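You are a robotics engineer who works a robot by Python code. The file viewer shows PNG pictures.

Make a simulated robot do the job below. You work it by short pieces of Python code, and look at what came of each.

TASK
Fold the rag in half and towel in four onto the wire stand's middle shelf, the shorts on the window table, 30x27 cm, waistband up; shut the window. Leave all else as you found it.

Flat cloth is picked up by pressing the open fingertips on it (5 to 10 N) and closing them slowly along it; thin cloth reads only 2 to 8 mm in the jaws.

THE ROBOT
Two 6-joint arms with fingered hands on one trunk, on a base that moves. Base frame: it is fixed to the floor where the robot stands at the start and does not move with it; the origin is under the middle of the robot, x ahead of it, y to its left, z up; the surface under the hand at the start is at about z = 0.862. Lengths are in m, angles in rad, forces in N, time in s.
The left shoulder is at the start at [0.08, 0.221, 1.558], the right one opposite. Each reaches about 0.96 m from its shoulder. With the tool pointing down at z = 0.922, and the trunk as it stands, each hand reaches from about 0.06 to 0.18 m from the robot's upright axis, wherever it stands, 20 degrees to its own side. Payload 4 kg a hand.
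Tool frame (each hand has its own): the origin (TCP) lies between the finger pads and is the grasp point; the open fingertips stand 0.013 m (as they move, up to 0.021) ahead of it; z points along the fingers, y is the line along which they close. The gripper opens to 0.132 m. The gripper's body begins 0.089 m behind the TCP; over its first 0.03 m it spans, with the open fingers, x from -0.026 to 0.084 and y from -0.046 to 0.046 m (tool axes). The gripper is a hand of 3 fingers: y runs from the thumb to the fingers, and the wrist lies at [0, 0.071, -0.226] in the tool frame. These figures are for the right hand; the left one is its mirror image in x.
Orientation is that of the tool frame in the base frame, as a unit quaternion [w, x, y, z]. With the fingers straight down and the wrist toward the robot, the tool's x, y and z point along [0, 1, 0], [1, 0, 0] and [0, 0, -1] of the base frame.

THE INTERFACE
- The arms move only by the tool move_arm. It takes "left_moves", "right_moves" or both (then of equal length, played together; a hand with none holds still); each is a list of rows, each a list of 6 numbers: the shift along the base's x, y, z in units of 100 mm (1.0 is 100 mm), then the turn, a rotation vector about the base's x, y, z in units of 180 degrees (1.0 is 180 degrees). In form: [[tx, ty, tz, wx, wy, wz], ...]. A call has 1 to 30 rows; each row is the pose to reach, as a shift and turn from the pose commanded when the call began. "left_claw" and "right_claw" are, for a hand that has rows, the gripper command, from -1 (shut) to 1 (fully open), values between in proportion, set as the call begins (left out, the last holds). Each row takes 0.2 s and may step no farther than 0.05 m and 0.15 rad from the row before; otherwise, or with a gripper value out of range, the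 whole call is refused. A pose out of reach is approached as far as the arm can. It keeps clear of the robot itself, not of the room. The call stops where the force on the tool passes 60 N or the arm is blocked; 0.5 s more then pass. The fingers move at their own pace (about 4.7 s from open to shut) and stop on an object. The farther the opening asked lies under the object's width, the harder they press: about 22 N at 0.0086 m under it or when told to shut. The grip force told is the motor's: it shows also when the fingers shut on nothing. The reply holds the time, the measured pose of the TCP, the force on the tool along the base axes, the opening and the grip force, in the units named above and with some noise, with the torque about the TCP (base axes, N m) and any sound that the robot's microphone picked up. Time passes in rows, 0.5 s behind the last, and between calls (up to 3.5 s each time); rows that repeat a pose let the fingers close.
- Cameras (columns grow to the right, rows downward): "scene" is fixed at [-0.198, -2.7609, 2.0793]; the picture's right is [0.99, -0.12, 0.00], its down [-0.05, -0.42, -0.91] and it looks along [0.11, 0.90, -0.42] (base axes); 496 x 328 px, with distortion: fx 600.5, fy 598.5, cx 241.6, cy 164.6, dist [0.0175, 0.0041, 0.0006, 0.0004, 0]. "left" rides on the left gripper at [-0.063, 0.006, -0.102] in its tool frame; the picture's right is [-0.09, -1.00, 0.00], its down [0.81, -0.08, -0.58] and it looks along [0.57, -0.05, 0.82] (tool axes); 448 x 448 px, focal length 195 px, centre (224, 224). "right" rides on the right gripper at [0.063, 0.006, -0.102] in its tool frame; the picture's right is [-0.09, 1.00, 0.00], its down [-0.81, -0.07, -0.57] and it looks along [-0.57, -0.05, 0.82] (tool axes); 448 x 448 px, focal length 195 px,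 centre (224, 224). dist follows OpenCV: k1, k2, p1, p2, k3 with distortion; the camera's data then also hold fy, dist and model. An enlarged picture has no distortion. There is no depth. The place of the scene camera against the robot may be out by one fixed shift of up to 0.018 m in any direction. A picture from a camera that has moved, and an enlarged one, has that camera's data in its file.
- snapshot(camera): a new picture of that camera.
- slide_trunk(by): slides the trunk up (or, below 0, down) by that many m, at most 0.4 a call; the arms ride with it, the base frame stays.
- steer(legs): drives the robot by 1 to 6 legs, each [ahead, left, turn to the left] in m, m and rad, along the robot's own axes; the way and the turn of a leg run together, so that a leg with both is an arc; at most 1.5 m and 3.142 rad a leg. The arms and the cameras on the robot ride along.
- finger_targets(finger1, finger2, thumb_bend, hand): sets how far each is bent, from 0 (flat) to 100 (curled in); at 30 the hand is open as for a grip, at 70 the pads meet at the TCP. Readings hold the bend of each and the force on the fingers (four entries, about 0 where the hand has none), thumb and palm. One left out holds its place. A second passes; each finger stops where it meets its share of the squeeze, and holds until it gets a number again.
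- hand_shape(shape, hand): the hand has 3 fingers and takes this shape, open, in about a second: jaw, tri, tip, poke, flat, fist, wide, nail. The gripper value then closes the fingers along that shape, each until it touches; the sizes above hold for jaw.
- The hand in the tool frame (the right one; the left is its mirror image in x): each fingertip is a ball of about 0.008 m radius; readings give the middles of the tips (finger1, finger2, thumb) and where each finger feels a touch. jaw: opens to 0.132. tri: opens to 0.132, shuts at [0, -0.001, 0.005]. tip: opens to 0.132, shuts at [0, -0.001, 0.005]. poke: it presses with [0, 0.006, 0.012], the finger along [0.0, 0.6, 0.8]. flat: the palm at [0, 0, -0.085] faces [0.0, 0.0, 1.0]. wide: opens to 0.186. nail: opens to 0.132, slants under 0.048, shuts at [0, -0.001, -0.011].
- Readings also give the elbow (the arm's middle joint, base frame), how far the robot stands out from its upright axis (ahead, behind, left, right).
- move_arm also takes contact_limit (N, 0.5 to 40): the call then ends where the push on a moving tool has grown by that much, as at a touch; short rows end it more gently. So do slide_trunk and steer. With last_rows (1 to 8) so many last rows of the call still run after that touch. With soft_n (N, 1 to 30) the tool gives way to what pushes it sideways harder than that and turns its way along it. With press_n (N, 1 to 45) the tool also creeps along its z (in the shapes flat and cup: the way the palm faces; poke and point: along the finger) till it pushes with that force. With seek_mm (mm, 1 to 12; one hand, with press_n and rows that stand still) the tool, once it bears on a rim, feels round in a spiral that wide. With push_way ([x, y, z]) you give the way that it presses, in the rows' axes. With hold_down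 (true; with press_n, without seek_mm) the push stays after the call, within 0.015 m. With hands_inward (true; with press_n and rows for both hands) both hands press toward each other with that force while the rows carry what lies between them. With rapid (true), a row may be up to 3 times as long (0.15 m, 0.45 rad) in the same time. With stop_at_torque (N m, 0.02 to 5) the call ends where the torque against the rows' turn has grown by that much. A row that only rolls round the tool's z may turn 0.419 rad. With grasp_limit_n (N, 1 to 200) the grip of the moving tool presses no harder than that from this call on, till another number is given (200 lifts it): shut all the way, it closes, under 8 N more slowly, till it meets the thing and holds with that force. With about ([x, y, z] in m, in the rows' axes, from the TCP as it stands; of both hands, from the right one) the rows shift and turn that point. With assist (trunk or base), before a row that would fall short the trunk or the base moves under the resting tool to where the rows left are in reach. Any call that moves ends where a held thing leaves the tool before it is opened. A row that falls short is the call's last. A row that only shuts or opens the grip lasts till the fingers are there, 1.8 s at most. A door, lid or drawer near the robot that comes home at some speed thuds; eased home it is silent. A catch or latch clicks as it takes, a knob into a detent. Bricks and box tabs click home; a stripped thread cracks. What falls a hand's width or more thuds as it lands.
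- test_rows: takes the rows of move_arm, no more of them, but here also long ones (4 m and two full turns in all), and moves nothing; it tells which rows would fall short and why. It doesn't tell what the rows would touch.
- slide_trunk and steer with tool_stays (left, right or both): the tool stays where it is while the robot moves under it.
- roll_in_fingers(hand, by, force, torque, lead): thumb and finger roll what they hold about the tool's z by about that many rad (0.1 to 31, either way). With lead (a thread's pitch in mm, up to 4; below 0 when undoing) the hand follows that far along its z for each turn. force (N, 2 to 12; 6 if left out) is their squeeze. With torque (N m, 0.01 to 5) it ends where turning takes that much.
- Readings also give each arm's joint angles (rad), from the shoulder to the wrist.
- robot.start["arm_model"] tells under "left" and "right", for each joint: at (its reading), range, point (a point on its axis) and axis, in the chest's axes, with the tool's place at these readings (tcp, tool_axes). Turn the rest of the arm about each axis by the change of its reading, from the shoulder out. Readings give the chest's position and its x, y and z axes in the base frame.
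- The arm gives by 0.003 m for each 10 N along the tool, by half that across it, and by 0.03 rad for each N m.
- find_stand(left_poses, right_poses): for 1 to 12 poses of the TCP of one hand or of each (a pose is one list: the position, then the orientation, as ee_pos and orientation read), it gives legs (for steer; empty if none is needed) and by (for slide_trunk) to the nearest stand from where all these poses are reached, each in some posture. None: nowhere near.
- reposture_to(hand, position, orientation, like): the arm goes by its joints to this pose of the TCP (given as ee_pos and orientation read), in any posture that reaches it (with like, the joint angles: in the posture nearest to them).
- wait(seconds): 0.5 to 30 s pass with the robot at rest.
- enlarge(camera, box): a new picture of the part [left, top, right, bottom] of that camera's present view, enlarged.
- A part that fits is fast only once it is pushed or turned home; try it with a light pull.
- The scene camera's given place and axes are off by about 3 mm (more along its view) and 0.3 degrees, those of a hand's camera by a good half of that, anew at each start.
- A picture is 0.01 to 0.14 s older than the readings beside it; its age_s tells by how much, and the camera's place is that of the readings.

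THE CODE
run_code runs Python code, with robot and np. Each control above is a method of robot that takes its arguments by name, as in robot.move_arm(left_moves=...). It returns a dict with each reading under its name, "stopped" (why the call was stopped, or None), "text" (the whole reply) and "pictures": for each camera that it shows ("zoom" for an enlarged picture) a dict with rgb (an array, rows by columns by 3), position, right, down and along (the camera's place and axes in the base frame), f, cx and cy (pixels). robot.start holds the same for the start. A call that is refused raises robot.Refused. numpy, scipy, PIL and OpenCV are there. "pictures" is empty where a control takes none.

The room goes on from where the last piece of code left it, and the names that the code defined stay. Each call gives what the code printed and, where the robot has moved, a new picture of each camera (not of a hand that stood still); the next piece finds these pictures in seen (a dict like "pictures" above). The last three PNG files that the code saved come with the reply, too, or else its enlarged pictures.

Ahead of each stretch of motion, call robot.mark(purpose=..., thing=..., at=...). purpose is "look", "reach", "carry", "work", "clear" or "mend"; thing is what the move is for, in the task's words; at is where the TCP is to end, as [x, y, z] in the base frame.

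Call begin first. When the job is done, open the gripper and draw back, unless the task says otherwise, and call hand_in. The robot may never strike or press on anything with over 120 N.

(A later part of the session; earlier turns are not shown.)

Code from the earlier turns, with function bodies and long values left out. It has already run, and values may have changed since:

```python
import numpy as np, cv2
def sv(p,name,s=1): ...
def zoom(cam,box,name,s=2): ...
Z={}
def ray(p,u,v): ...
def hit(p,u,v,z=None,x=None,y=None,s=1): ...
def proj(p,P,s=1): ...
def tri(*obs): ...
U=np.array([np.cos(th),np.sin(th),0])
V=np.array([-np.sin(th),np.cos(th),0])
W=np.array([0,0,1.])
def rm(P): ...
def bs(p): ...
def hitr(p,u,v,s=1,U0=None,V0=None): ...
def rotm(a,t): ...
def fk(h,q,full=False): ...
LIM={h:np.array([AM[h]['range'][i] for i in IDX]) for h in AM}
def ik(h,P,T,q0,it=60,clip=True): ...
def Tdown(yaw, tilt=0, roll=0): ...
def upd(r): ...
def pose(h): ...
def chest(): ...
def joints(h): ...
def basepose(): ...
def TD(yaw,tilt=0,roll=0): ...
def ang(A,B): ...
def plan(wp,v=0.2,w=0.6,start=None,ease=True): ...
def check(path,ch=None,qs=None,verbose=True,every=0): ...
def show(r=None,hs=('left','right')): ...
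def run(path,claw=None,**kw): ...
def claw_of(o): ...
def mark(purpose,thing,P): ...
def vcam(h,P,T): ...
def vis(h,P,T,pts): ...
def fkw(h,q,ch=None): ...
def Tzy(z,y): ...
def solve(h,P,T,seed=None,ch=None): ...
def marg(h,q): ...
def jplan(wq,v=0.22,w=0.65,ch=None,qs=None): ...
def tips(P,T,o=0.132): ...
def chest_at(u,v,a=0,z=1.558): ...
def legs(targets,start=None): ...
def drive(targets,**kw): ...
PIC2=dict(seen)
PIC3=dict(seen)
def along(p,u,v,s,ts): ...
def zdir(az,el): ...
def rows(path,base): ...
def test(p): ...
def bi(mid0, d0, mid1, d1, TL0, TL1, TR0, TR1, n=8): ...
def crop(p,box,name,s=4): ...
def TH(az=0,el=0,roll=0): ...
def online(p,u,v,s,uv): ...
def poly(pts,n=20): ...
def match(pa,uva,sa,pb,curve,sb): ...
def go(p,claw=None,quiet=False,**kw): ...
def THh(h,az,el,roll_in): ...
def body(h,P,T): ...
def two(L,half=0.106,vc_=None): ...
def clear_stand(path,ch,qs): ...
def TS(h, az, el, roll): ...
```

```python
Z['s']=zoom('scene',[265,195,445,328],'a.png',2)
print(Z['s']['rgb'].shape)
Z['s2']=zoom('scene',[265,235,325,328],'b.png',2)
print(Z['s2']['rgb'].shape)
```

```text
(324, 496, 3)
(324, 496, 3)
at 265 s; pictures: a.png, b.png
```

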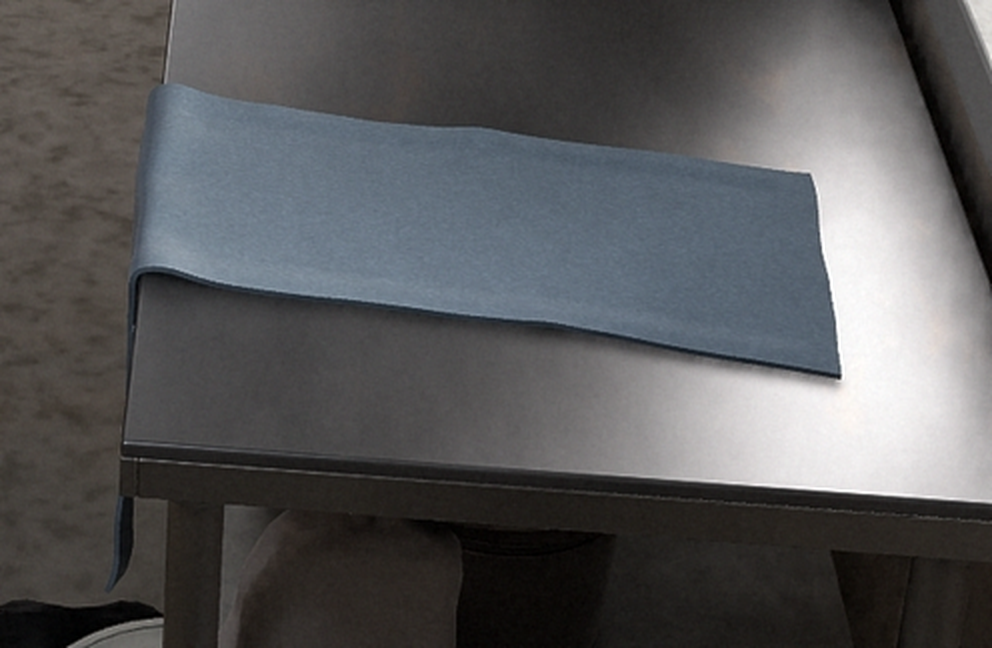

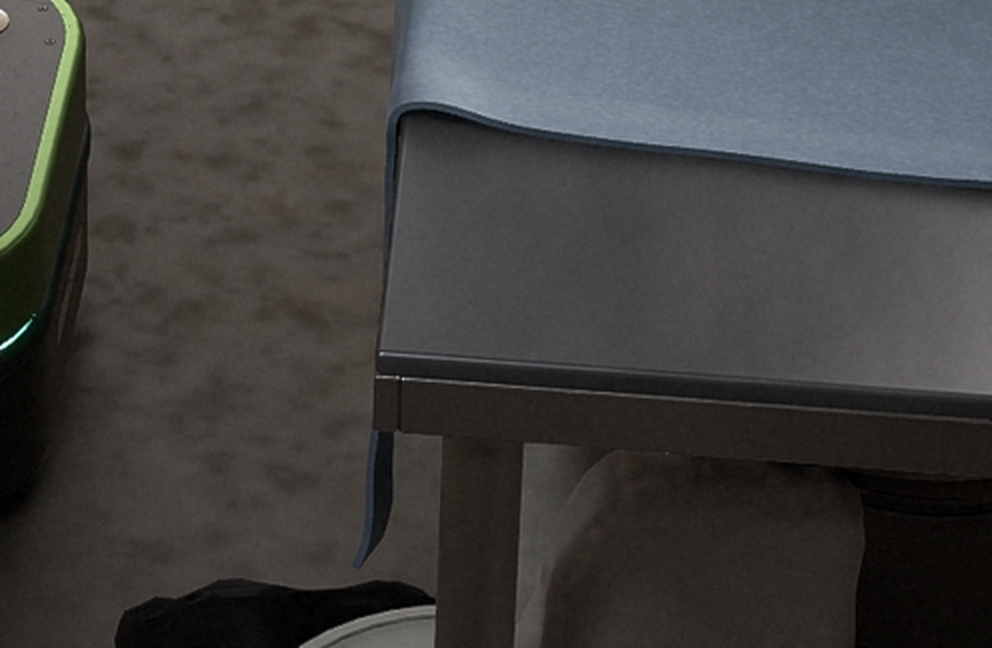

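```python
def scan(h,P,ch,seed,azs,els,rolls,top=4):
    out=[]
    for az in azs:
        for el in els:
            for ro in rolls:
                q,e=solve(h,P,TS(h,az,el,ro),seed,ch)
                if e<1e-3: out.append((marg(h,q).min(),az,el,ro,q))
    out.sort(key=lambda a:-a[0]);return out
def el_wr(h,q,ch):
    C,A=ch;pts=fk(h,q,True)[2]@A.T+C;return pts[2],pts[4]
vb=-0.82
seq=[([0.37,-0.905,0.615],(-0.19,1.128),(62,-10,-60)),
     ([0.29,-0.925,0.70],(-0.19,1.128),(58,-10,-45)),
     ([0.29,-0.925,0.94],(-0.19,1.37),(58,-10,-45)),
     ([0.27,-0.95,1.15],(-0.19,1.37),(55,-5,0)),
     ([0.27,-0.97,1.40],(-0.19,1.37),(55,0,35)),
     ([0.30,-0.97,1.25],(-0.19,1.37),(55,-10,60)),
     ([0.40,-0.97,1.24],(-0.10,1.37),(55,-10,60)),
     ([0.57,-0.97,1.18],(-0.10,1.37),(45,-30,95)),
     ([0.69,-0.97,1.06],(-0.10,1.37),(35,-42,110)),
     ([0.735,-0.97,0.94],(-0.10,1.37),(28,-48,115))]
for h in ('right','left'):
    q=joints(h)
    for P,(ub,cz),o in seq:
        P=np.array(P);
        if h=='left': P=P+[0,0.235,0]
        ch=chest_at(ub,vb,0,cz);T=TS(h,*o);q,e=solve(h,P,T,q,ch);E,Wr=el_wr(h,q,ch)
        print(h,P,o,'err %.3f m %.2f'%(e,marg(h,q).min()),q,'el',E,'wr',Wr,'y',T[:,1])
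print(TD(-90,38,20))
```

```text
right [ 0.37  -0.905  0.615] (62, -10, -60) err 0.000 m 0.78 [ 0.081 -0.135  1.634  0.821 -0.612 -2.225] el [-0.123 -1.04   0.751] wr [ 0.214 -1.067  0.689] y [-0.724  0.483  0.492]
right [ 0.29  -0.925  0.7  ] (58, -10, -45) err 0.000 m 0.45 [ 0.158 -0.358  2.111  0.569 -0.97  -1.735] el [-0.205 -1.026  0.764] wr [ 0.134 -1.08   0.788] y [-0.535  0.479  0.696]
right [ 0.29  -0.925  0.94 ] (58, -10, -45) err 0.000 m 0.46 [ 0.158 -0.358  2.106  0.571 -0.965 -1.739] el [-0.205 -1.026  1.006] wr [ 0.134 -1.08   1.028] y [-0.535  0.479  0.696]
right [ 0.27 -0.95  1.15] (55, -5, 0) err 0.006 m 0.00 [ 0.334 -0.025  2.502  0.858 -2.007 -0.72 ] el [-0.083 -1.05   0.994] wr [ 0.145 -1.129  1.24 ] y [0.05  0.071 0.996]
right [ 0.27 -0.97  1.4 ] (55, 0, 35) err 0.040 m 0.00 [ 0.455  0.731  2.413  1.865 -2.007  0.743] el [ 0.14  -1.163  1.116] wr [ 0.174 -1.18   1.458] y [ 0.47  -0.329  0.819]
right [ 0.3  -0.97  1.25] (55, -10, 60) err 0.064 m 0.00 [ 0.408  0.386  2.283  1.764 -2.007  0.746] el [ 0.052 -1.111  1.037] wr [ 0.226 -1.186  1.324] y [ 0.759 -0.426  0.492]
right [ 0.4  -0.97  1.24] (55, -10, 60) err 0.065 m 0.00 [ 0.398  0.377  2.249  1.724 -2.007  0.692] el [ 0.14  -1.108  1.035] wr [ 0.325 -1.186  1.314] y [ 0.759 -0.426  0.492]
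right [ 0.57 -0.97  1.18] (45, -30, 95) err 0.000 m 0.06 [ 0.235  0.588  1.743  1.446 -1.943  1.117] el [ 0.213 -1.097  1.079] wr [ 0.479 -1.16   1.288] y [ 0.674 -0.735 -0.075]
right [ 0.69 -0.97  1.06] (35, -42, 110) err 0.000 m 0.41 [ 0.148  0.7    1.231  1.199 -1.596  1.106] el [ 0.248 -1.081  1.108] wr [ 0.578 -1.13   1.193] y [ 0.352 -0.901 -0.254]
right [ 0.735 -0.97   0.94 ] (28, -48, 115) err 0.000 m 0.71 [ 0.106  0.797  0.745  1.165 -1.29   0.942] el [ 0.273 -1.072  1.135] wr [ 0.612 -1.108  1.088] y [ 0.148 -0.948 -0.283]
left [ 0.37  -0.67   0.615] (62, -10, -60) err 0.000 m 0.59 [ 0.274 -0.104  1.604  0.955 -0.763 -2.417] el [-0.111 -0.6    0.751] wr [ 0.215 -0.508  0.689] y [-0.724 -0.483  0.492]
left [ 0.29 -0.69  0.7 ] (58, -10, -45) err 0.000 m 0.46 [ 0.256 -0.343  2.101  0.637 -1.028 -1.827] el [-0.198 -0.622  0.762] wr [ 0.134 -0.535  0.788] y [-0.535 -0.479  0.696]
left [ 0.29 -0.69  0.94] (58, -10, -45) err 0.000 m 0.47 [ 0.255 -0.344  2.095  0.639 -1.023 -1.831] el [-0.198 -0.622  1.004] wr [ 0.135 -0.535  1.028] y [-0.535 -0.479  0.696]
left [ 0.27  -0.715  1.15 ] (55, -5, 0) err 0.000 m 0.02 [ 0.244 -0.043  2.521  0.805 -1.984 -0.678] el [-0.089 -0.594  0.994] wr [ 0.145 -0.536  1.24 ] y [ 0.05  -0.071  0.996]
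left [ 0.27  -0.735  1.4  ] (55, 0, 35) err 0.038 m 0.00 [ 0.254  0.724  2.481  1.701 -2.007  0.815] el [ 0.158 -0.53   1.114] wr [ 0.174 -0.526  1.458] y [0.47  0.329 0.819]
left [ 0.3   -0.735  1.25 ] (55, -10, 60) err 0.035 m 0.00 [ 0.227  0.351  2.35   1.615 -2.007  0.771] el [ 0.05  -0.562  1.031] wr [ 0.226 -0.522  1.324] y [0.759 0.426 0.492]
left [ 0.4   -0.735  1.24 ] (55, -10, 60) err 0.035 m 0.00 [ 0.22   0.341  2.314  1.582 -2.007  0.718] el [ 0.137 -0.564  1.029] wr [ 0.326 -0.522  1.314] y [0.759 0.426 0.492]
left [ 0.57  -0.735  1.18 ] (45, -30, 95) err 0.000 m 0.15 [ 0.108  0.565  1.787  1.37  -1.857  1.154] el [ 0.211 -0.574  1.074] wr [ 0.479 -0.545  1.287] y [ 0.674  0.735 -0.075]
left [ 0.69  -0.735  1.06 ] (35, -42, 110) err 0.000 m 0.50 [ 0.04   0.682  1.264  1.159 -1.509  1.158] el [ 0.246 -0.589  1.103] wr [ 0.577 -0.575  1.193] y [ 0.352  0.901 -0.254]
left [ 0.735 -0.735  0.94 ] (28, -48, 115) err 0.000 m 0.74 [ 0.003  0.78   0.778  1.148 -1.203  1.   ] el [ 0.271 -0.598  1.13 ] wr [ 0.612 -0.597  1.088] y [ 0.148  0.948 -0.283]
[[ 0.788  0.211  0.579]
 [ 0.    -0.94   0.342]
 [ 0.616 -0.27  -0.74 ]]
at 265 s; pictures: none, as the robot has not moved
```

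```python
for P,(ub,cz) in [([0.27,-0.97,1.40],(-0.19,1.40)),([0.22,-0.96,1.35],(-0.24,1.40)),([0.30,-0.97,1.25],(-0.19,1.40)),([0.27,-0.95,1.15],(-0.19,1.40)),([0.57,-0.97,1.18],(-0.10,1.40))]:
    ch=chest_at(ub,-0.83,0,cz);print(P,ub,cz)
    for az in (25,35,45):
        line=''
        for el in (-20,-10,0,10,20):
            for ro in (20,50,80):
                q,e=solve('right',P,TS('right',az,el,ro),np.array([0.3,0.4,2.3,1.4,-1.8,0.6]),ch)
                line+=' %5.2f'%(marg('right',q).min() if e<1e-3 else -e)
            line+=' |'
        print('  az',az,line)
```

```text
[0.27, -0.97, 1.4] -0.19 1.4
  az 25  -0.20 -0.09 -0.03 | -0.17 -0.07 -0.06 | -0.12 -0.08 -0.08 | -0.12 -0.11 -0.09 | -0.16 -0.11 -0.07 |
  az 35  -0.18 -0.08  0.01 | -0.14 -0.04 -0.01 | -0.09 -0.04 -0.03 | -0.08 -0.05 -0.03 | -0.09 -0.05 -0.01 |
  az 45  -0.17 -0.08  0.07 | -0.13 -0.04  0.08 | -0.07  0.00  0.06 | -0.03  0.01  0.07 | -0.03  0.02  0.09 |
[0.22, -0.96, 1.35] -0.24 1.4
  az 25  -0.21 -0.10 -0.05 | -0.15 -0.08 -0.08 | -0.11 -0.10 -0.09 | -0.16 -0.11 -0.08 | -0.15 -0.09 -0.04 |
  az 35  -0.19 -0.09 -0.01 | -0.14 -0.05 -0.03 | -0.08 -0.05 -0.03 | -0.09 -0.05 -0.02 | -0.09 -0.04  0.02 |
  az 45  -0.18 -0.09  0.03 | -0.13 -0.05  0.06 | -0.07 -0.01  0.06 | -0.04  0.01  0.08 | -0.03  0.04  0.13 |
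[0.3, -0.97, 1.25] -0.19 1.4
  az 25  -0.14 -0.06 -0.01 | -0.05 -0.03 -0.01 | -0.07 -0.03  0.02 | -0.05 -0.01  0.08 | -0.02  0.06  0.17 |
  az 35  -0.16 -0.08  0.05 | -0.07 -0.02  0.08 | -0.02  0.04  0.12 | -0.01  0.09  0.18 |  0.05  0.15  0.26 |
  az 45  -0.17 -0.10 -0.01 | -0.09 -0.05  0.06 | -0.02 -0.00  0.15 |  0.09  0.13  0.23 |  0.14  0.26  0.29 |
[0.27, -0.95, 1.15] -0.19 1.4
  az 25  -0.04 -0.02  0.00 | -0.05 -0.01  0.05 | -0.03  0.03  0.13 |  0.03  0.11  0.22 |  0.13  0.22  0.34 |
  az 35  -0.05 -0.03  0.09 | -0.02  0.05  0.14 |  0.01  0.11  0.21 |  0.09  0.19  0.30 |  0.18  0.29  0.41 |
  az 45  -0.09 -0.07 -0.01 | -0.01 -0.02  0.06 |  0.10  0.08  0.13 |  0.17  0.20  0.19 |  0.26  0.30  0.23 |
[0.57, -0.97, 1.18] -0.1 1.4
  az 25  -0.01  0.10  0.33 |  0.20  0.28  0.47 |  0.43  0.46  0.59 |  0.51  0.60  0.68 |  0.58  0.68  0.74 |
  az 35  -0.02  0.00  0.20 |  0.13  0.16  0.31 |  0.34  0.32  0.41 |  0.54  0.47  0.49 |  0.67  0.59  0.53 |
  az 45  -0.04 -0.03  0.06 |  0.06  0.05  0.16 |  0.24  0.18  0.24 |  0.41  0.30  0.30 |  0.57  0.41  0.33 |
at 265 s; pictures: none, as the robot has not moved
```

```python
mark('reach','towel',[0.245,-0.83,0.805])
r=drive([(-0.25,-0.83,0)]);show()
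Z['l']=zoom('left',[0,0,448,448],'a.png',2);Z['r']=zoom('right',[0,0,448,448],'b.png',2)
Z['s']=zoom('scene',[130,150,445,328],'c.png',2)
```

```text
t 269.3 stopped None base [-0.252 -0.831 -0.006] chest z 1.128
left [ 0.243 -0.728  0.806] z [ 0.985 -0.005 -0.171] y [ 0.162 -0.307  0.938] F [-0.069  0.704 -0.6  ] open 0.029 grip 0.2 ff [0.0, 0.0, 0.0, 0.1, 0.1, 0.0] q [-0.583 -0.283  2.428 -0.548 -1.604  0.243]
right [ 0.242 -0.938  0.806] z [ 0.984 -0.004 -0.178] y [0.17  0.312 0.935] F [3.154 0.154 1.9  ] open 0.0295 grip 0.1 ff [0.1, 0.0, 0.1, 0.0, 0.0, 0.0] q [-0.618 -0.26   2.414 -0.569 -1.635  0.253]
at 269 s; pictures: scene, right, left, a.png, b.png, c.png
```

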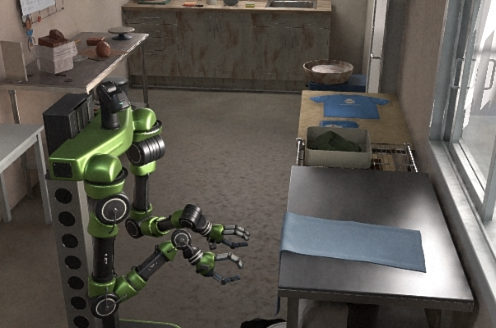

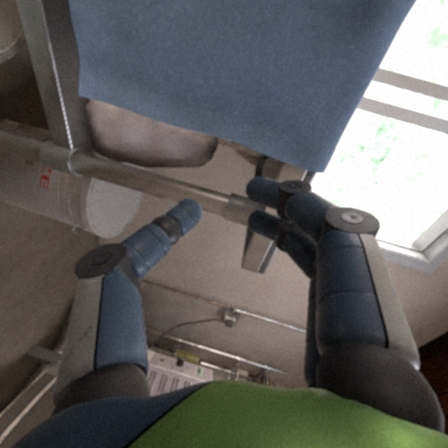

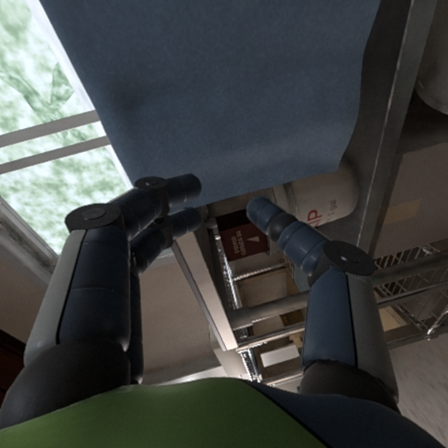

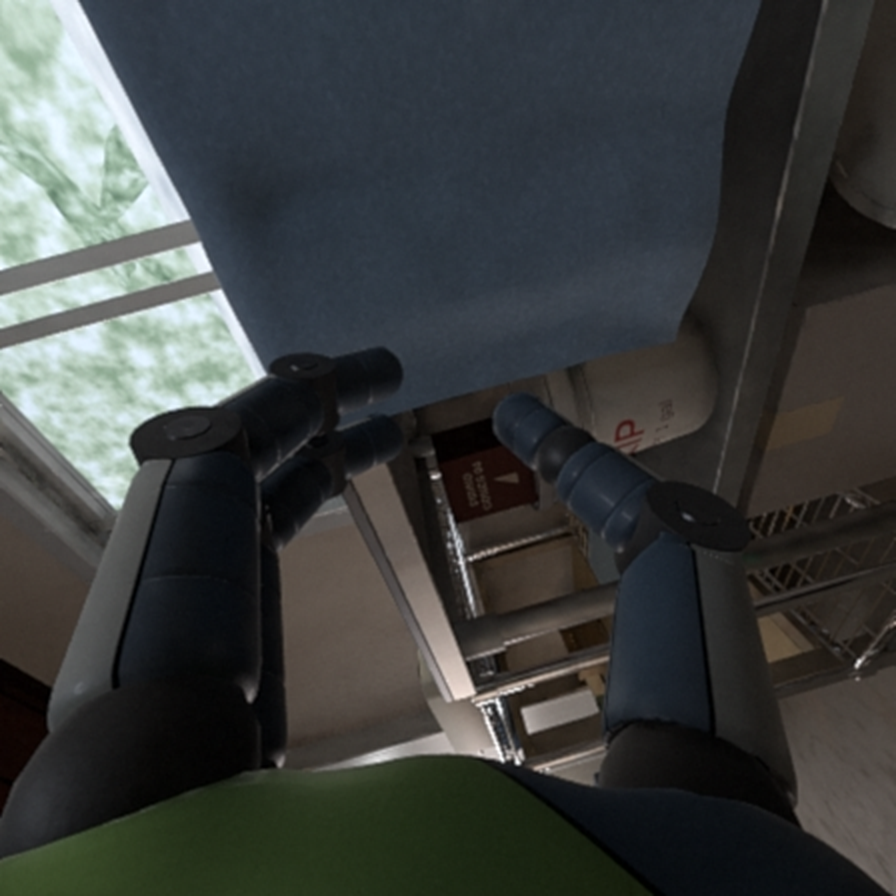

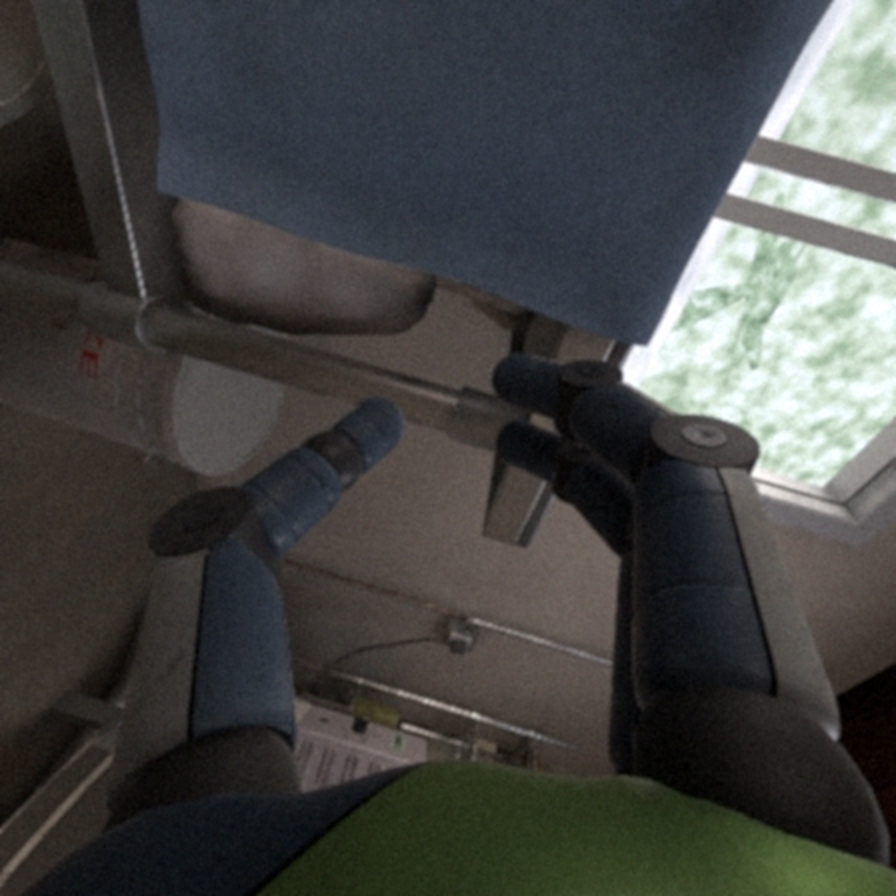

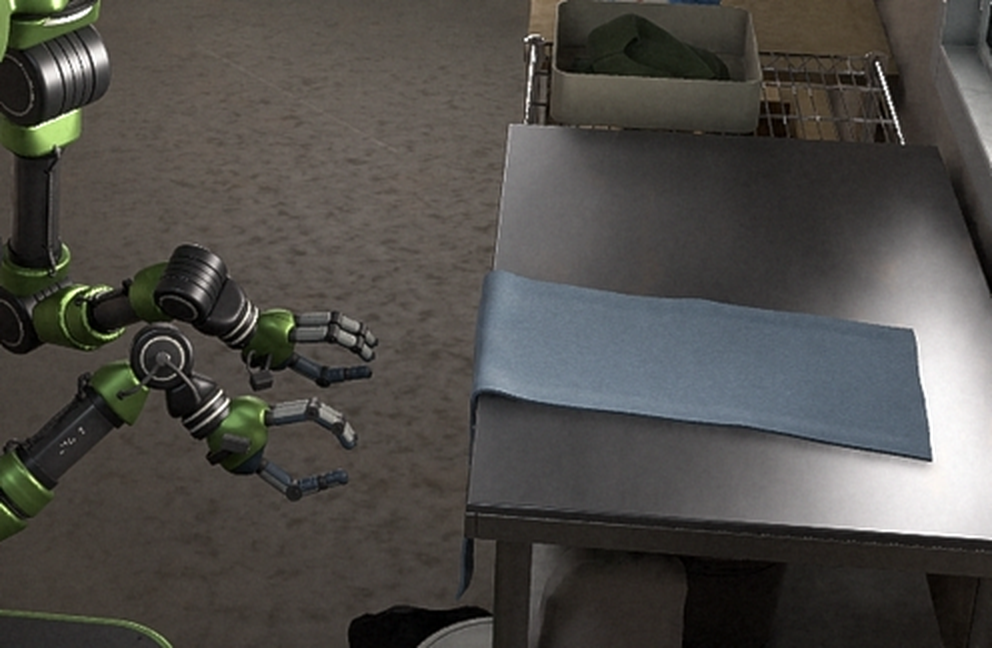

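```python
Z['l0']=Z['l'];Z['r0']=Z['r']
P,res=tri((Z['r'],159,190,2),(Z['s'],459,597,2));print('right corner',rm(P),res)
for U0 in (0.36,0.37,0.38,0.39,0.40): print(U0,'left',hitr(Z['l'],675,341,2,U0=U0),'right',hitr(Z['r'],159,190,2,U0=U0))
print('right edge at table',hitr(Z['r'],647,345,2,U0=0.39))
for uv in [(160,120),(150,60),(140,5)]: print('hem r',hitr(Z['r'],*uv,2,U0=0.385))
for uv in [(700,280),(718,220),(724,130),(758,5)]: print('hem l',hitr(Z['l'],*uv,2,U0=0.385))
for uv in [(570,367),(480,388),(410,410)]: print('side l',hitr(Z['l'],*uv,2,U0=0.385))
for uv in [(250,212),(330,245),(430,273),(520,303)]: print('side r',hitr(Z['r'],*uv,2,U0=0.385))
```

```text
right corner [ 0.374 -0.921  0.606] [0.0018, 0.0018]
0.36 left [ 0.36  -0.674  0.646] right [ 0.36  -0.919  0.616]
0.37 left [ 0.37  -0.668  0.639] right [ 0.37  -0.921  0.607]
0.38 left [ 0.38  -0.663  0.631] right [ 0.38  -0.923  0.598]
0.39 left [ 0.39  -0.658  0.624] right [ 0.39  -0.925  0.589]
0.4 left [ 0.4   -0.653  0.617] right [ 0.4   -0.927  0.581]
right edge at table [ 0.39  -0.934  0.904]
hem r [ 0.385 -0.889  0.602]
hem r [ 0.385 -0.865  0.601]
hem r [ 0.385 -0.845  0.6  ]
hem l [ 0.385 -0.699  0.615]
hem l [ 0.385 -0.733  0.608]
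hem l [ 0.385 -0.778  0.612]
hem l [ 0.385 -0.825  0.603]
side l [ 0.385 -0.663  0.707]
side l [ 0.385 -0.667  0.773]
side l [ 0.385 -0.665  0.824]
side r [ 0.385 -0.922  0.652]
side r [ 0.385 -0.927  0.702]
side r [ 0.385 -0.927  0.765]
side r [ 0.385 -0.929  0.822]
at 269 s; pictures: none, as the robot has not moved
```

```python
TG={h:TS(h,68,-4,-78) for h in ('left','right')}
G={'right':np.array([0.377,-0.903,0.625]),'left':np.array([0.385,-0.678,0.645])}
pre={h:G[h]-0.07*TG[h][:,2] for h in G}
qs={h:solve(h,pre[h],TG[h])[0] for h in G};print(qs)
p=jplan({h:[qs[h]] for h in G})
for h in G:
    print(h,[tuple(np.round(tips(P,T,0.06)[2],3)) for P,T in p[h][::2]])
res=check(p)
for h in G: print(h,'elbows',np.array([el_wr(h,q,chest())[0] for q in res[h]['Q'][::4]]),'wr',el_wr(h,res[h]['q'],chest())[1])
```

```text
{'right': array([ 0.237,  0.053,  1.344,  1.477, -0.722, -3.002]), 'left': array([ 0.454,  0.142,  1.292,  1.435, -0.929, -3.002])}
right [(np.float64(0.243), np.float64(-0.942), np.float64(0.761)), (np.float64(0.253), np.float64(-0.91), np.float64(0.726)), (np.float64(0.259), np.float64(-0.877), np.float64(0.691)), (np.float64(0.261), np.float64(-0.848), np.float64(0.664)), (np.float64(0.263), np.float64(-0.826), np.float64(0.645)), (np.float64(0.27), np.float64(-0.817), np.float64(0.638)), (np.float64(0.288), np.float64(-0.826), np.float64(0.638)), (np.float64(0.317), np.float64(-0.857), np.float64(0.64)), (np.float64(0.351), np.float64(-0.905), np.float64(0.638)), (np.float64(0.381), np.float64(-0.963), np.float64(0.629))]
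left [(np.float64(0.244), np.float64(-0.723), np.float64(0.761)), (np.float64(0.257), np.float64(-0.748), np.float64(0.724)), (np.float64(0.267), np.float64(-0.772), np.float64(0.689)), (np.float64(0.274), np.float64(-0.793), np.float64(0.659)), (np.float64(0.282), np.float64(-0.805), np.float64(0.64)), (np.float64(0.293), np.float64(-0.805), np.float64(0.631)), (np.float64(0.313), np.float64(-0.786), np.float64(0.632)), (np.float64(0.339), np.float64(-0.745), np.float64(0.638)), (np.float64(0.367), np.float64(-0.686), np.float64(0.644)), (np.float64(0.391), np.float64(-0.62), np.float64(0.645))]
right 20 rows worst 0.0001 margin 0.00 jump 0.21 q [ 0.237  0.053  1.344  1.477 -0.722 -3.002] elbow [-0.118 -1.071  0.756] wrist [ 0.203 -1.15   0.66 ]
left 20 rows worst 0.0000 margin 0.00 jump 0.21 q [ 0.454  0.142  1.292  1.435 -0.929 -3.002] elbow [-0.09  -0.576  0.763] wrist [ 0.211 -0.431  0.68 ]
right elbows [[-0.22  -1.087  0.755]
 [-0.207 -1.073  0.753]
 [-0.187 -1.061  0.751]
 [-0.16  -1.056  0.751]
 [-0.132 -1.062  0.754]] wr [ 0.203 -1.15   0.66 ]
left elbows [[-0.224 -0.582  0.757]
 [-0.206 -0.601  0.754]
 [-0.178 -0.614  0.752]
 [-0.14  -0.614  0.753]
 [-0.105 -0.594  0.759]] wr [ 0.211 -0.431  0.68 ]
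at 269 s; pictures: none, as the robot has not moved
```

```python
ch=chest()
for h in ('right','left'):
    best=[]
    for az in (55,60,65,70,75):
        for el in (-20,-10,0,10):
            for ro in (-55,-62,-70,-78):
                T=TS(h,az,el,ro);q,e=solve(h,G[h]-0.07*T[:,2],T,np.array([0.2,0,1.4,1.0,-0.7,-2.4]),ch);q2,e2=solve(h,G[h],T,q,ch)
                m=min(marg(h,q).min(),marg(h,q2).min())
                if max(e,e2)<1e-3 and m>0.2: best.append((round(np.degrees(np.arccos(-T[0,1]))),az,el,ro,round(m,2),np.round(q,2)))
    best.sort(key=lambda a:a[0])
    for b in best[:6]: print(h,b)
```

```text
right (22, 75, -20, -78, np.float64(0.22), array([ 0.21,  0.11,  1.51,  0.99, -0.88, -2.78]))
right (27, 70, -20, -78, np.float64(0.31), array([ 0.19,  0.05,  1.58,  0.92, -0.8 , -2.69]))
right (27, 75, -10, -70, np.float64(0.23), array([ 0.25,  0.13,  1.36,  1.16, -0.88, -2.77]))
right (29, 75, -20, -70, np.float64(0.42), array([ 0.21,  0.12,  1.52,  0.87, -0.93, -2.58]))
right (30, 70, -10, -70, np.float64(0.31), array([ 0.23,  0.06,  1.45,  1.12, -0.8 , -2.7 ]))
right (31, 65, -20, -78, np.float64(0.43), array([ 0.16, -0.01,  1.65,  0.83, -0.72, -2.57]))
left (27, 70, -20, -78, np.float64(0.2), array([ 0.41,  0.14,  1.53,  1.01, -0.99, -2.8 ]))
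left (29, 75, -20, -70, np.float64(0.31), array([ 0.41,  0.21,  1.46,  0.95, -1.1 , -2.69]))
left (30, 70, -10, -70, np.float64(0.24), array([ 0.44,  0.16,  1.39,  1.15, -0.99, -2.76]))
left (31, 65, -20, -78, np.float64(0.29), array([ 0.39,  0.07,  1.61,  0.95, -0.91, -2.71]))
left (33, 70, -20, -70, np.float64(0.39), array([ 0.4 ,  0.14,  1.55,  0.9 , -1.04, -2.61]))
left (34, 65, -10, -70, np.float64(0.31), array([ 0.43,  0.09,  1.48,  1.11, -0.91, -2.69]))
at 269 s; pictures: none, as the robot has not moved
```

```python
TG={h:TS(h,69,-19,-74) for h in ('left','right')}
pre={h:G[h]-0.07*TG[h][:,2] for h in G}
p=plan({h:[(pre[h],TG[h])] for h in G},0.22,0.7)
for h in G: print(h,np.array([tips(P,T,0.06)[2] for P,T in p[h][::3]]))
mark('reach','towel',G['right'])
r=go(p,{h:claw_of(0.06) for h in G})
Z['l']=zoom('left',[0,0,448,448],'a.png',2);Z['r']=zoom('right',[0,0,448,448],'b.png',2)
Z['s']=zoom('scene',[215,215,345,328],'c.png',2)
```

```text
right [[ 0.244 -0.952  0.764]
 [ 0.278 -0.965  0.732]
 [ 0.315 -0.974  0.701]
 [ 0.351 -0.978  0.67 ]
 [ 0.383 -0.978  0.641]]
left [[ 0.246 -0.711  0.765]
 [ 0.281 -0.68   0.738]
 [ 0.319 -0.65   0.711]
 [ 0.357 -0.626  0.685]
 [ 0.39  -0.606  0.661]]
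right 14 rows worst 0.0001 margin 0.18 jump 0.30 q [ 0.189  0.042  1.592  0.87  -0.804 -2.58 ] elbow [-0.122 -1.067  0.755] wrist [ 0.216 -1.134  0.74 ]
left 14 rows worst 0.0001 margin 0.16 jump 0.30 q [ 0.407  0.128  1.543  0.966 -0.991 -2.701] elbow [-0.093 -0.582  0.762] wrist [ 0.224 -0.447  0.76 ]
t 272.6 stopped None base [-0.251 -0.83  -0.006] chest z 1.128
right [ 0.353 -0.963  0.648] z [ 0.341  0.882 -0.324] y [-0.866  0.429  0.257] F [1.723 0.113 1.6  ] open 0.0598 grip 0.0 ff [0.0, 0.0, 0.0, 0.0, 0.0, 0.0] q [ 0.192  0.026  1.614  0.88  -0.803 -2.585]
left [ 0.362 -0.614  0.668] z [ 0.34  -0.882 -0.326] y [-0.864 -0.43   0.262] F [-0.423 -2.059  1.2  ] open 0.0595 grip 0.1 ff [0.1, 0.1, 0.0, 0.0, 0.1, 0.1] q [ 0.412  0.113  1.569  0.963 -1.    -2.693]
at 273 s; pictures: scene, right, left, a.png, b.png, c.png
```

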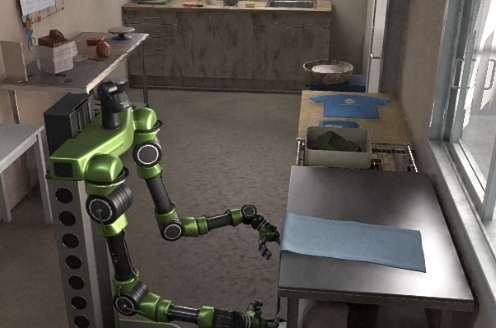

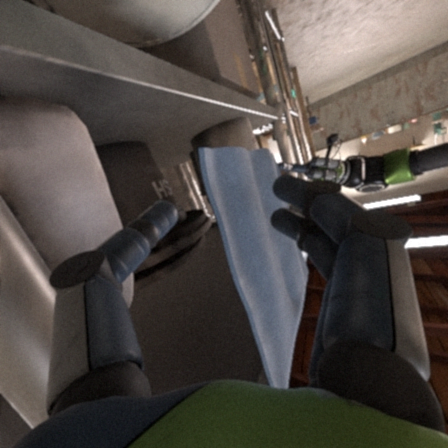

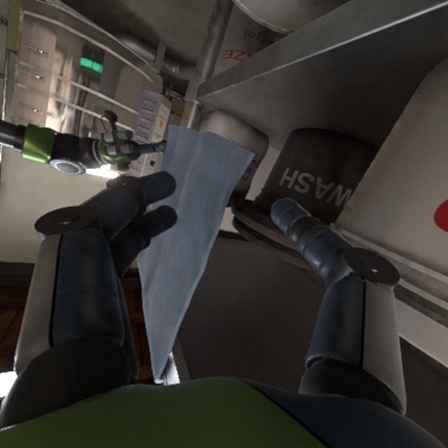

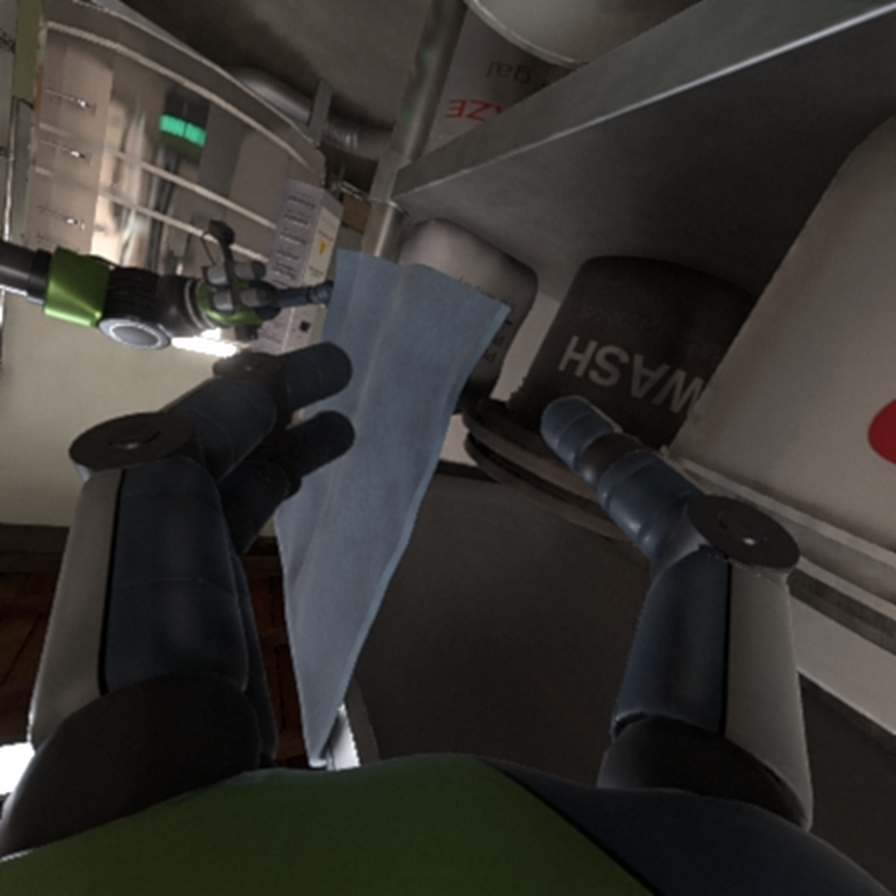

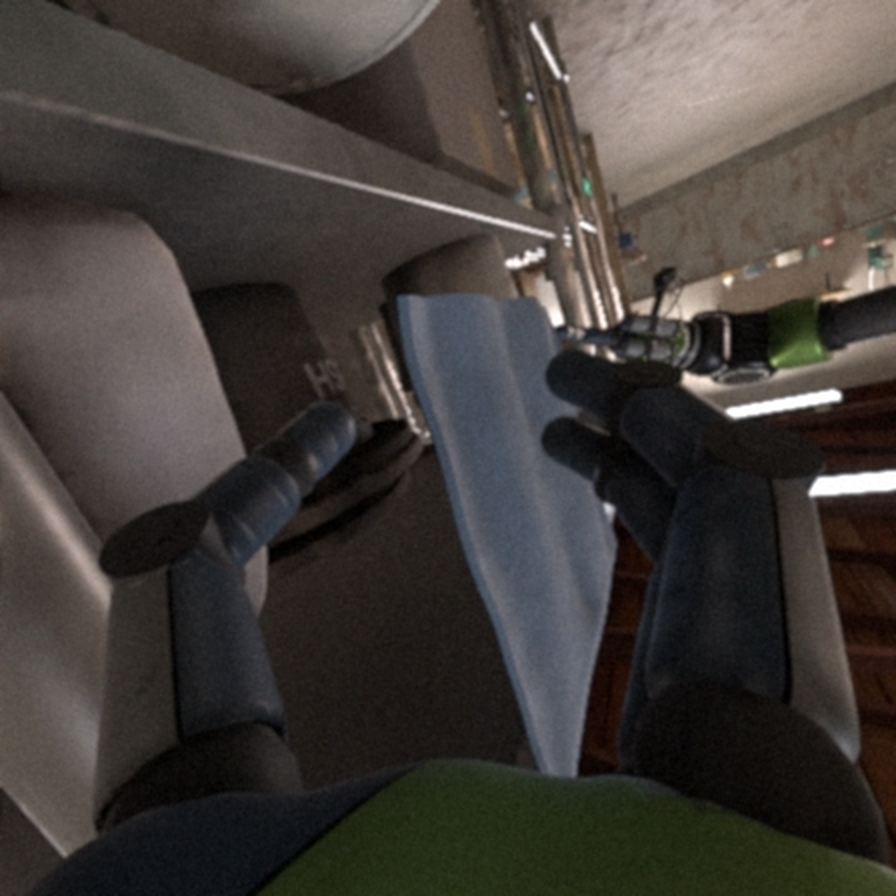

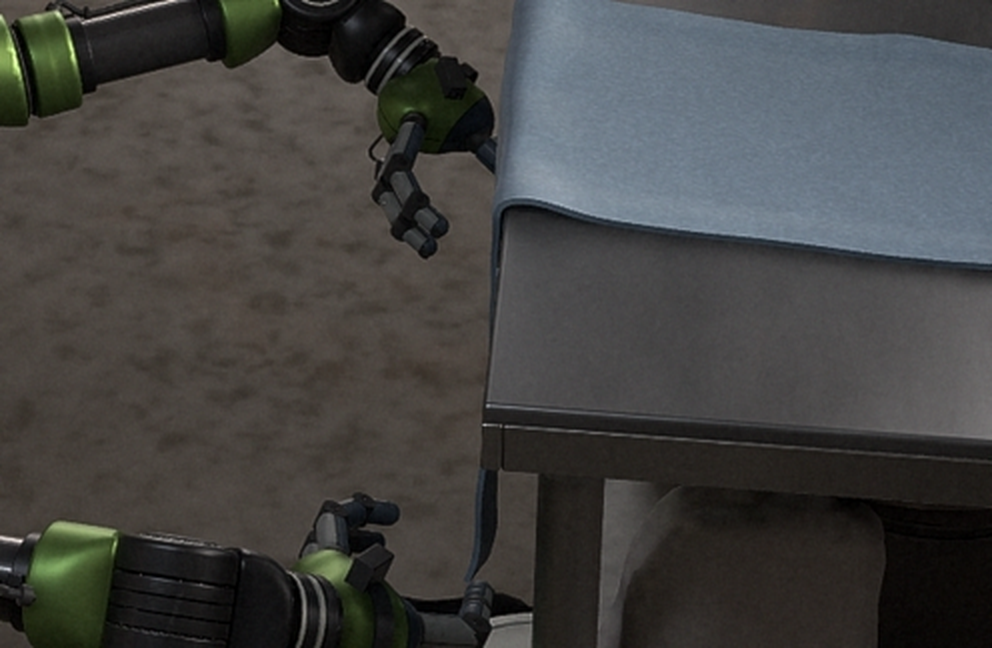

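```python
PL,res=tri((Z['l0'],675,341,2),(Z['l'],507,308,2));print('left',rm(PL),res)
PR,res=tri((Z['r0'],159,190,2),(Z['r'],403,296,2));print('right',rm(PR),res)
P2,res=tri((Z['l'],337,250,2),(Z['r'],403,296,2));print('right b',rm(P2),res)
for uv in [(485,345),(462,385),(440,450)]: print('left edge',hitr(Z['l'],*uv,2,V0=rm(PL)[1]-0.002))
for uv in [(408,360),(425,410),(450,480)]: print('right edge',hitr(Z['r'],*uv,2,V0=rm(PR)[1]-0.002))
for uv in [(480,295),(440,272),(410,265)]: print('left hem',hit(Z['l'],*uv,z=rm(PL)[2]-0.003,s=2)@np.array([U,V,W]).T)
```

```text
left [ 0.393 -0.656  0.623] [0.001, 0.001]
right [ 0.377 -0.923  0.601] [0.0006, 0.0006]
right b [ 0.375 -0.928  0.602] [0.0006, 0.0006]
left edge [ 0.391 -0.658  0.641]
left edge [ 0.388 -0.658  0.66 ]
left edge [ 0.389 -0.658  0.69 ]
right edge [ 0.385 -0.925  0.626]
right edge [ 0.386 -0.925  0.648]
right edge [ 0.387 -0.925  0.682]
left hem [ 0.394 -0.681  0.62 ]
left hem [ 0.368 -0.674  0.62 ]
left hem [ 0.361 -0.692  0.62 ]
at 273 s; pictures: none, as the robot has not moved
```

```python
G={'right':np.array([0.384,-0.905,0.621]),'left':np.array([0.390,-0.675,0.642])}
mark('reach','towel',G['right'])
p=plan({h:[(G[h],TG[h])] for h in G},0.10,0.6)
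r=go(p,quiet=True)
r=run({h:[(G[h],TG[h])]*8 for h in G},{h:-1 for h in G});show()
Z['l']=zoom('left',[112,80,336,304],'a.png',2);Z['r']=zoom('right',[112,80,336,304],'b.png',2)
# dry run of the next steps
ub,vb,_=basepose()
seq=[([0.28,-0.80,0.73],1.128,(62,-10,-20)),([0.28,-0.80,1.00],1.40,(62,-10,-20)),([0.13,-0.83,0.96],1.40,(65,-10,0)),([0.03,-0.85,0.94],1.40,(68,-10,0)),([-0.02,-0.85,0.92],1.40,(68,-10,0)),([0.12,-0.85,1.03],1.40,(55,0,30)),([0.26,-0.85,1.17],1.40,(40,3,60))]
for h in ('right','left'):
    q=joints(h)
    for P,cz,o in seq:
        P=np.array(P)+[0,0.114 if h=='left' else -0.114,0];ch=chest_at(ub,vb,0,cz);q,e=solve(h,P,TS(h,*o),q,ch);E,Wr=el_wr(h,q,ch)
        print(h,P,o,'err %.3f m %.2f'%(e,marg(h,q).min()),q,'el',E,'wr',Wr)
```

```text
t 275.0 stopped None base [-0.251 -0.83  -0.006] chest z 1.128
right [ 0.384 -0.905  0.62 ] z [ 0.337  0.883 -0.327] y [-0.864  0.428  0.266] F [ 1.697 -0.202  1.7  ] open 0.0598 grip 0.0 ff [0.0, 0.0, 0.0, 0.0, 0.0, 0.0] q [ 0.04   0.098  1.452  0.827 -0.637 -2.524]
left [ 0.39  -0.675  0.641] z [ 0.342 -0.882 -0.325] y [-0.864 -0.431  0.26 ] F [-0.615 -1.695  1.4  ] open 0.0595 grip 0.1 ff [0.0, 0.0, 0.1, 0.0, 0.0, 0.0] q [ 0.257  0.138  1.464  0.934 -0.824 -2.663]
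t 278.0 stopped None base [-0.251 -0.83  -0.006] chest z 1.128
left [ 0.39  -0.676  0.642] z [ 0.332 -0.885 -0.326] y [-0.868 -0.422  0.263] F [-0.615 -1.695  1.3  ] open 0.0 grip 21.9 ff [0.0, 0.1, 0.0, 0.0, 0.0, 0.0] q [ 0.257  0.14   1.464  0.937 -0.833 -2.669]
right [ 0.384 -0.905  0.621] z [ 0.341  0.883 -0.322] y [-0.865  0.429  0.259] F [ 1.697 -0.202  1.5  ] open 0.0 grip 11.8 ff [0.0, 0.1, 0.1, 0.0, 0.1, 0.0] q [ 0.04   0.096  1.456  0.836 -0.634 -2.532]
right [ 0.28  -0.914  0.73 ] (62, -10, -20) err 0.000 m 0.54 [ 0.113 -0.102  2.029  0.559 -1.408 -1.325] el [-0.172 -1.051  0.751] wr [ 0.16  -1.089  0.835]
right [ 0.28  -0.914  1.   ] (62, -10, -20) err 0.000 m 0.54 [ 0.113 -0.104  2.024  0.56  -1.403 -1.328] el [-0.172 -1.051  1.023] wr [ 0.16  -1.089  1.105]
right [ 0.13  -0.944  0.96 ] (65, -10, 0) err 0.000 m 0.33 [ 0.373 -0.41   2.172  0.701 -1.676 -1.399] el [-0.278 -1.009  1.041] wr [ 0.041 -1.134  1.069]
right [ 0.03  -0.964  0.94 ] (68, -10, 0) err 0.000 m 0.18 [ 0.719 -0.6    2.222  0.678 -1.824 -1.799] el [-0.307 -0.932  1.069] wr [-0.049 -1.159  1.049]
right [-0.02  -0.964  0.92 ] (68, -10, 0) err 0.000 m 0.12 [ 0.976 -0.69   2.202  0.596 -1.889 -2.082] el [-0.289 -0.878  1.087] wr [-0.099 -1.159  1.029]
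right [ 0.12  -0.964  1.03 ] (55, 0, 30) err 0.000 m 0.02 [ 0.553 -0.414  2.24   1.032 -1.992 -0.892] el [-0.27  -0.99   1.041] wr [ 0.02  -1.169  1.091]
right [ 0.26  -0.964  1.17 ] (40, 3, 60) err 0.000 m 0.20 [ 0.342 -0.059  2.256  1.387 -1.807  0.144] el [-0.156 -1.057  1.024] wr [ 0.125 -1.157  1.194]
left [ 0.28  -0.686  0.73 ] (62, -10, -20) err 0.000 m 0.51 [ 0.289 -0.07   1.996  0.636 -1.501 -1.463] el [-0.16  -0.606  0.751] wr [ 0.16  -0.511  0.835]
left [ 0.28  -0.686  1.   ] (62, -10, -20) err 0.000 m 0.51 [ 0.288 -0.072  1.991  0.636 -1.495 -1.466] el [-0.161 -0.606  1.023] wr [ 0.16  -0.511  1.105]
left [ 0.13  -0.716  0.96 ] (65, -10, 0) err 0.000 m 0.33 [ 0.375 -0.409  2.171  0.701 -1.678 -1.401] el [-0.278 -0.651  1.041] wr [ 0.041 -0.526  1.069]
left [ 0.03  -0.736  0.94 ] (68, -10, 0) err 0.000 m 0.31 [ 0.507 -0.667  2.251  0.695 -1.66  -1.657] el [-0.348 -0.708  1.082] wr [-0.049 -0.541  1.049]
left [-0.02  -0.736  0.92 ] (68, -10, 0) err 0.000 m 0.29 [ 0.753 -0.776  2.231  0.65  -1.713 -1.931] el [-0.343 -0.771  1.106] wr [-0.099 -0.541  1.029]
left [ 0.12  -0.736  1.03 ] (55, 0, 30) err 0.000 m 0.16 [ 0.391 -0.467  2.274  1.016 -1.847 -0.822] el [-0.296 -0.661  1.048] wr [ 0.02  -0.531  1.091]
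left [ 0.26  -0.736  1.17 ] (40, 3, 60) err 0.000 m 0.28 [ 0.22  -0.088  2.286  1.319 -1.71   0.166] el [-0.167 -0.608  1.023] wr [ 0.125 -0.543  1.193]
at 279 s; pictures: scene, right, left, a.png, b.png
```

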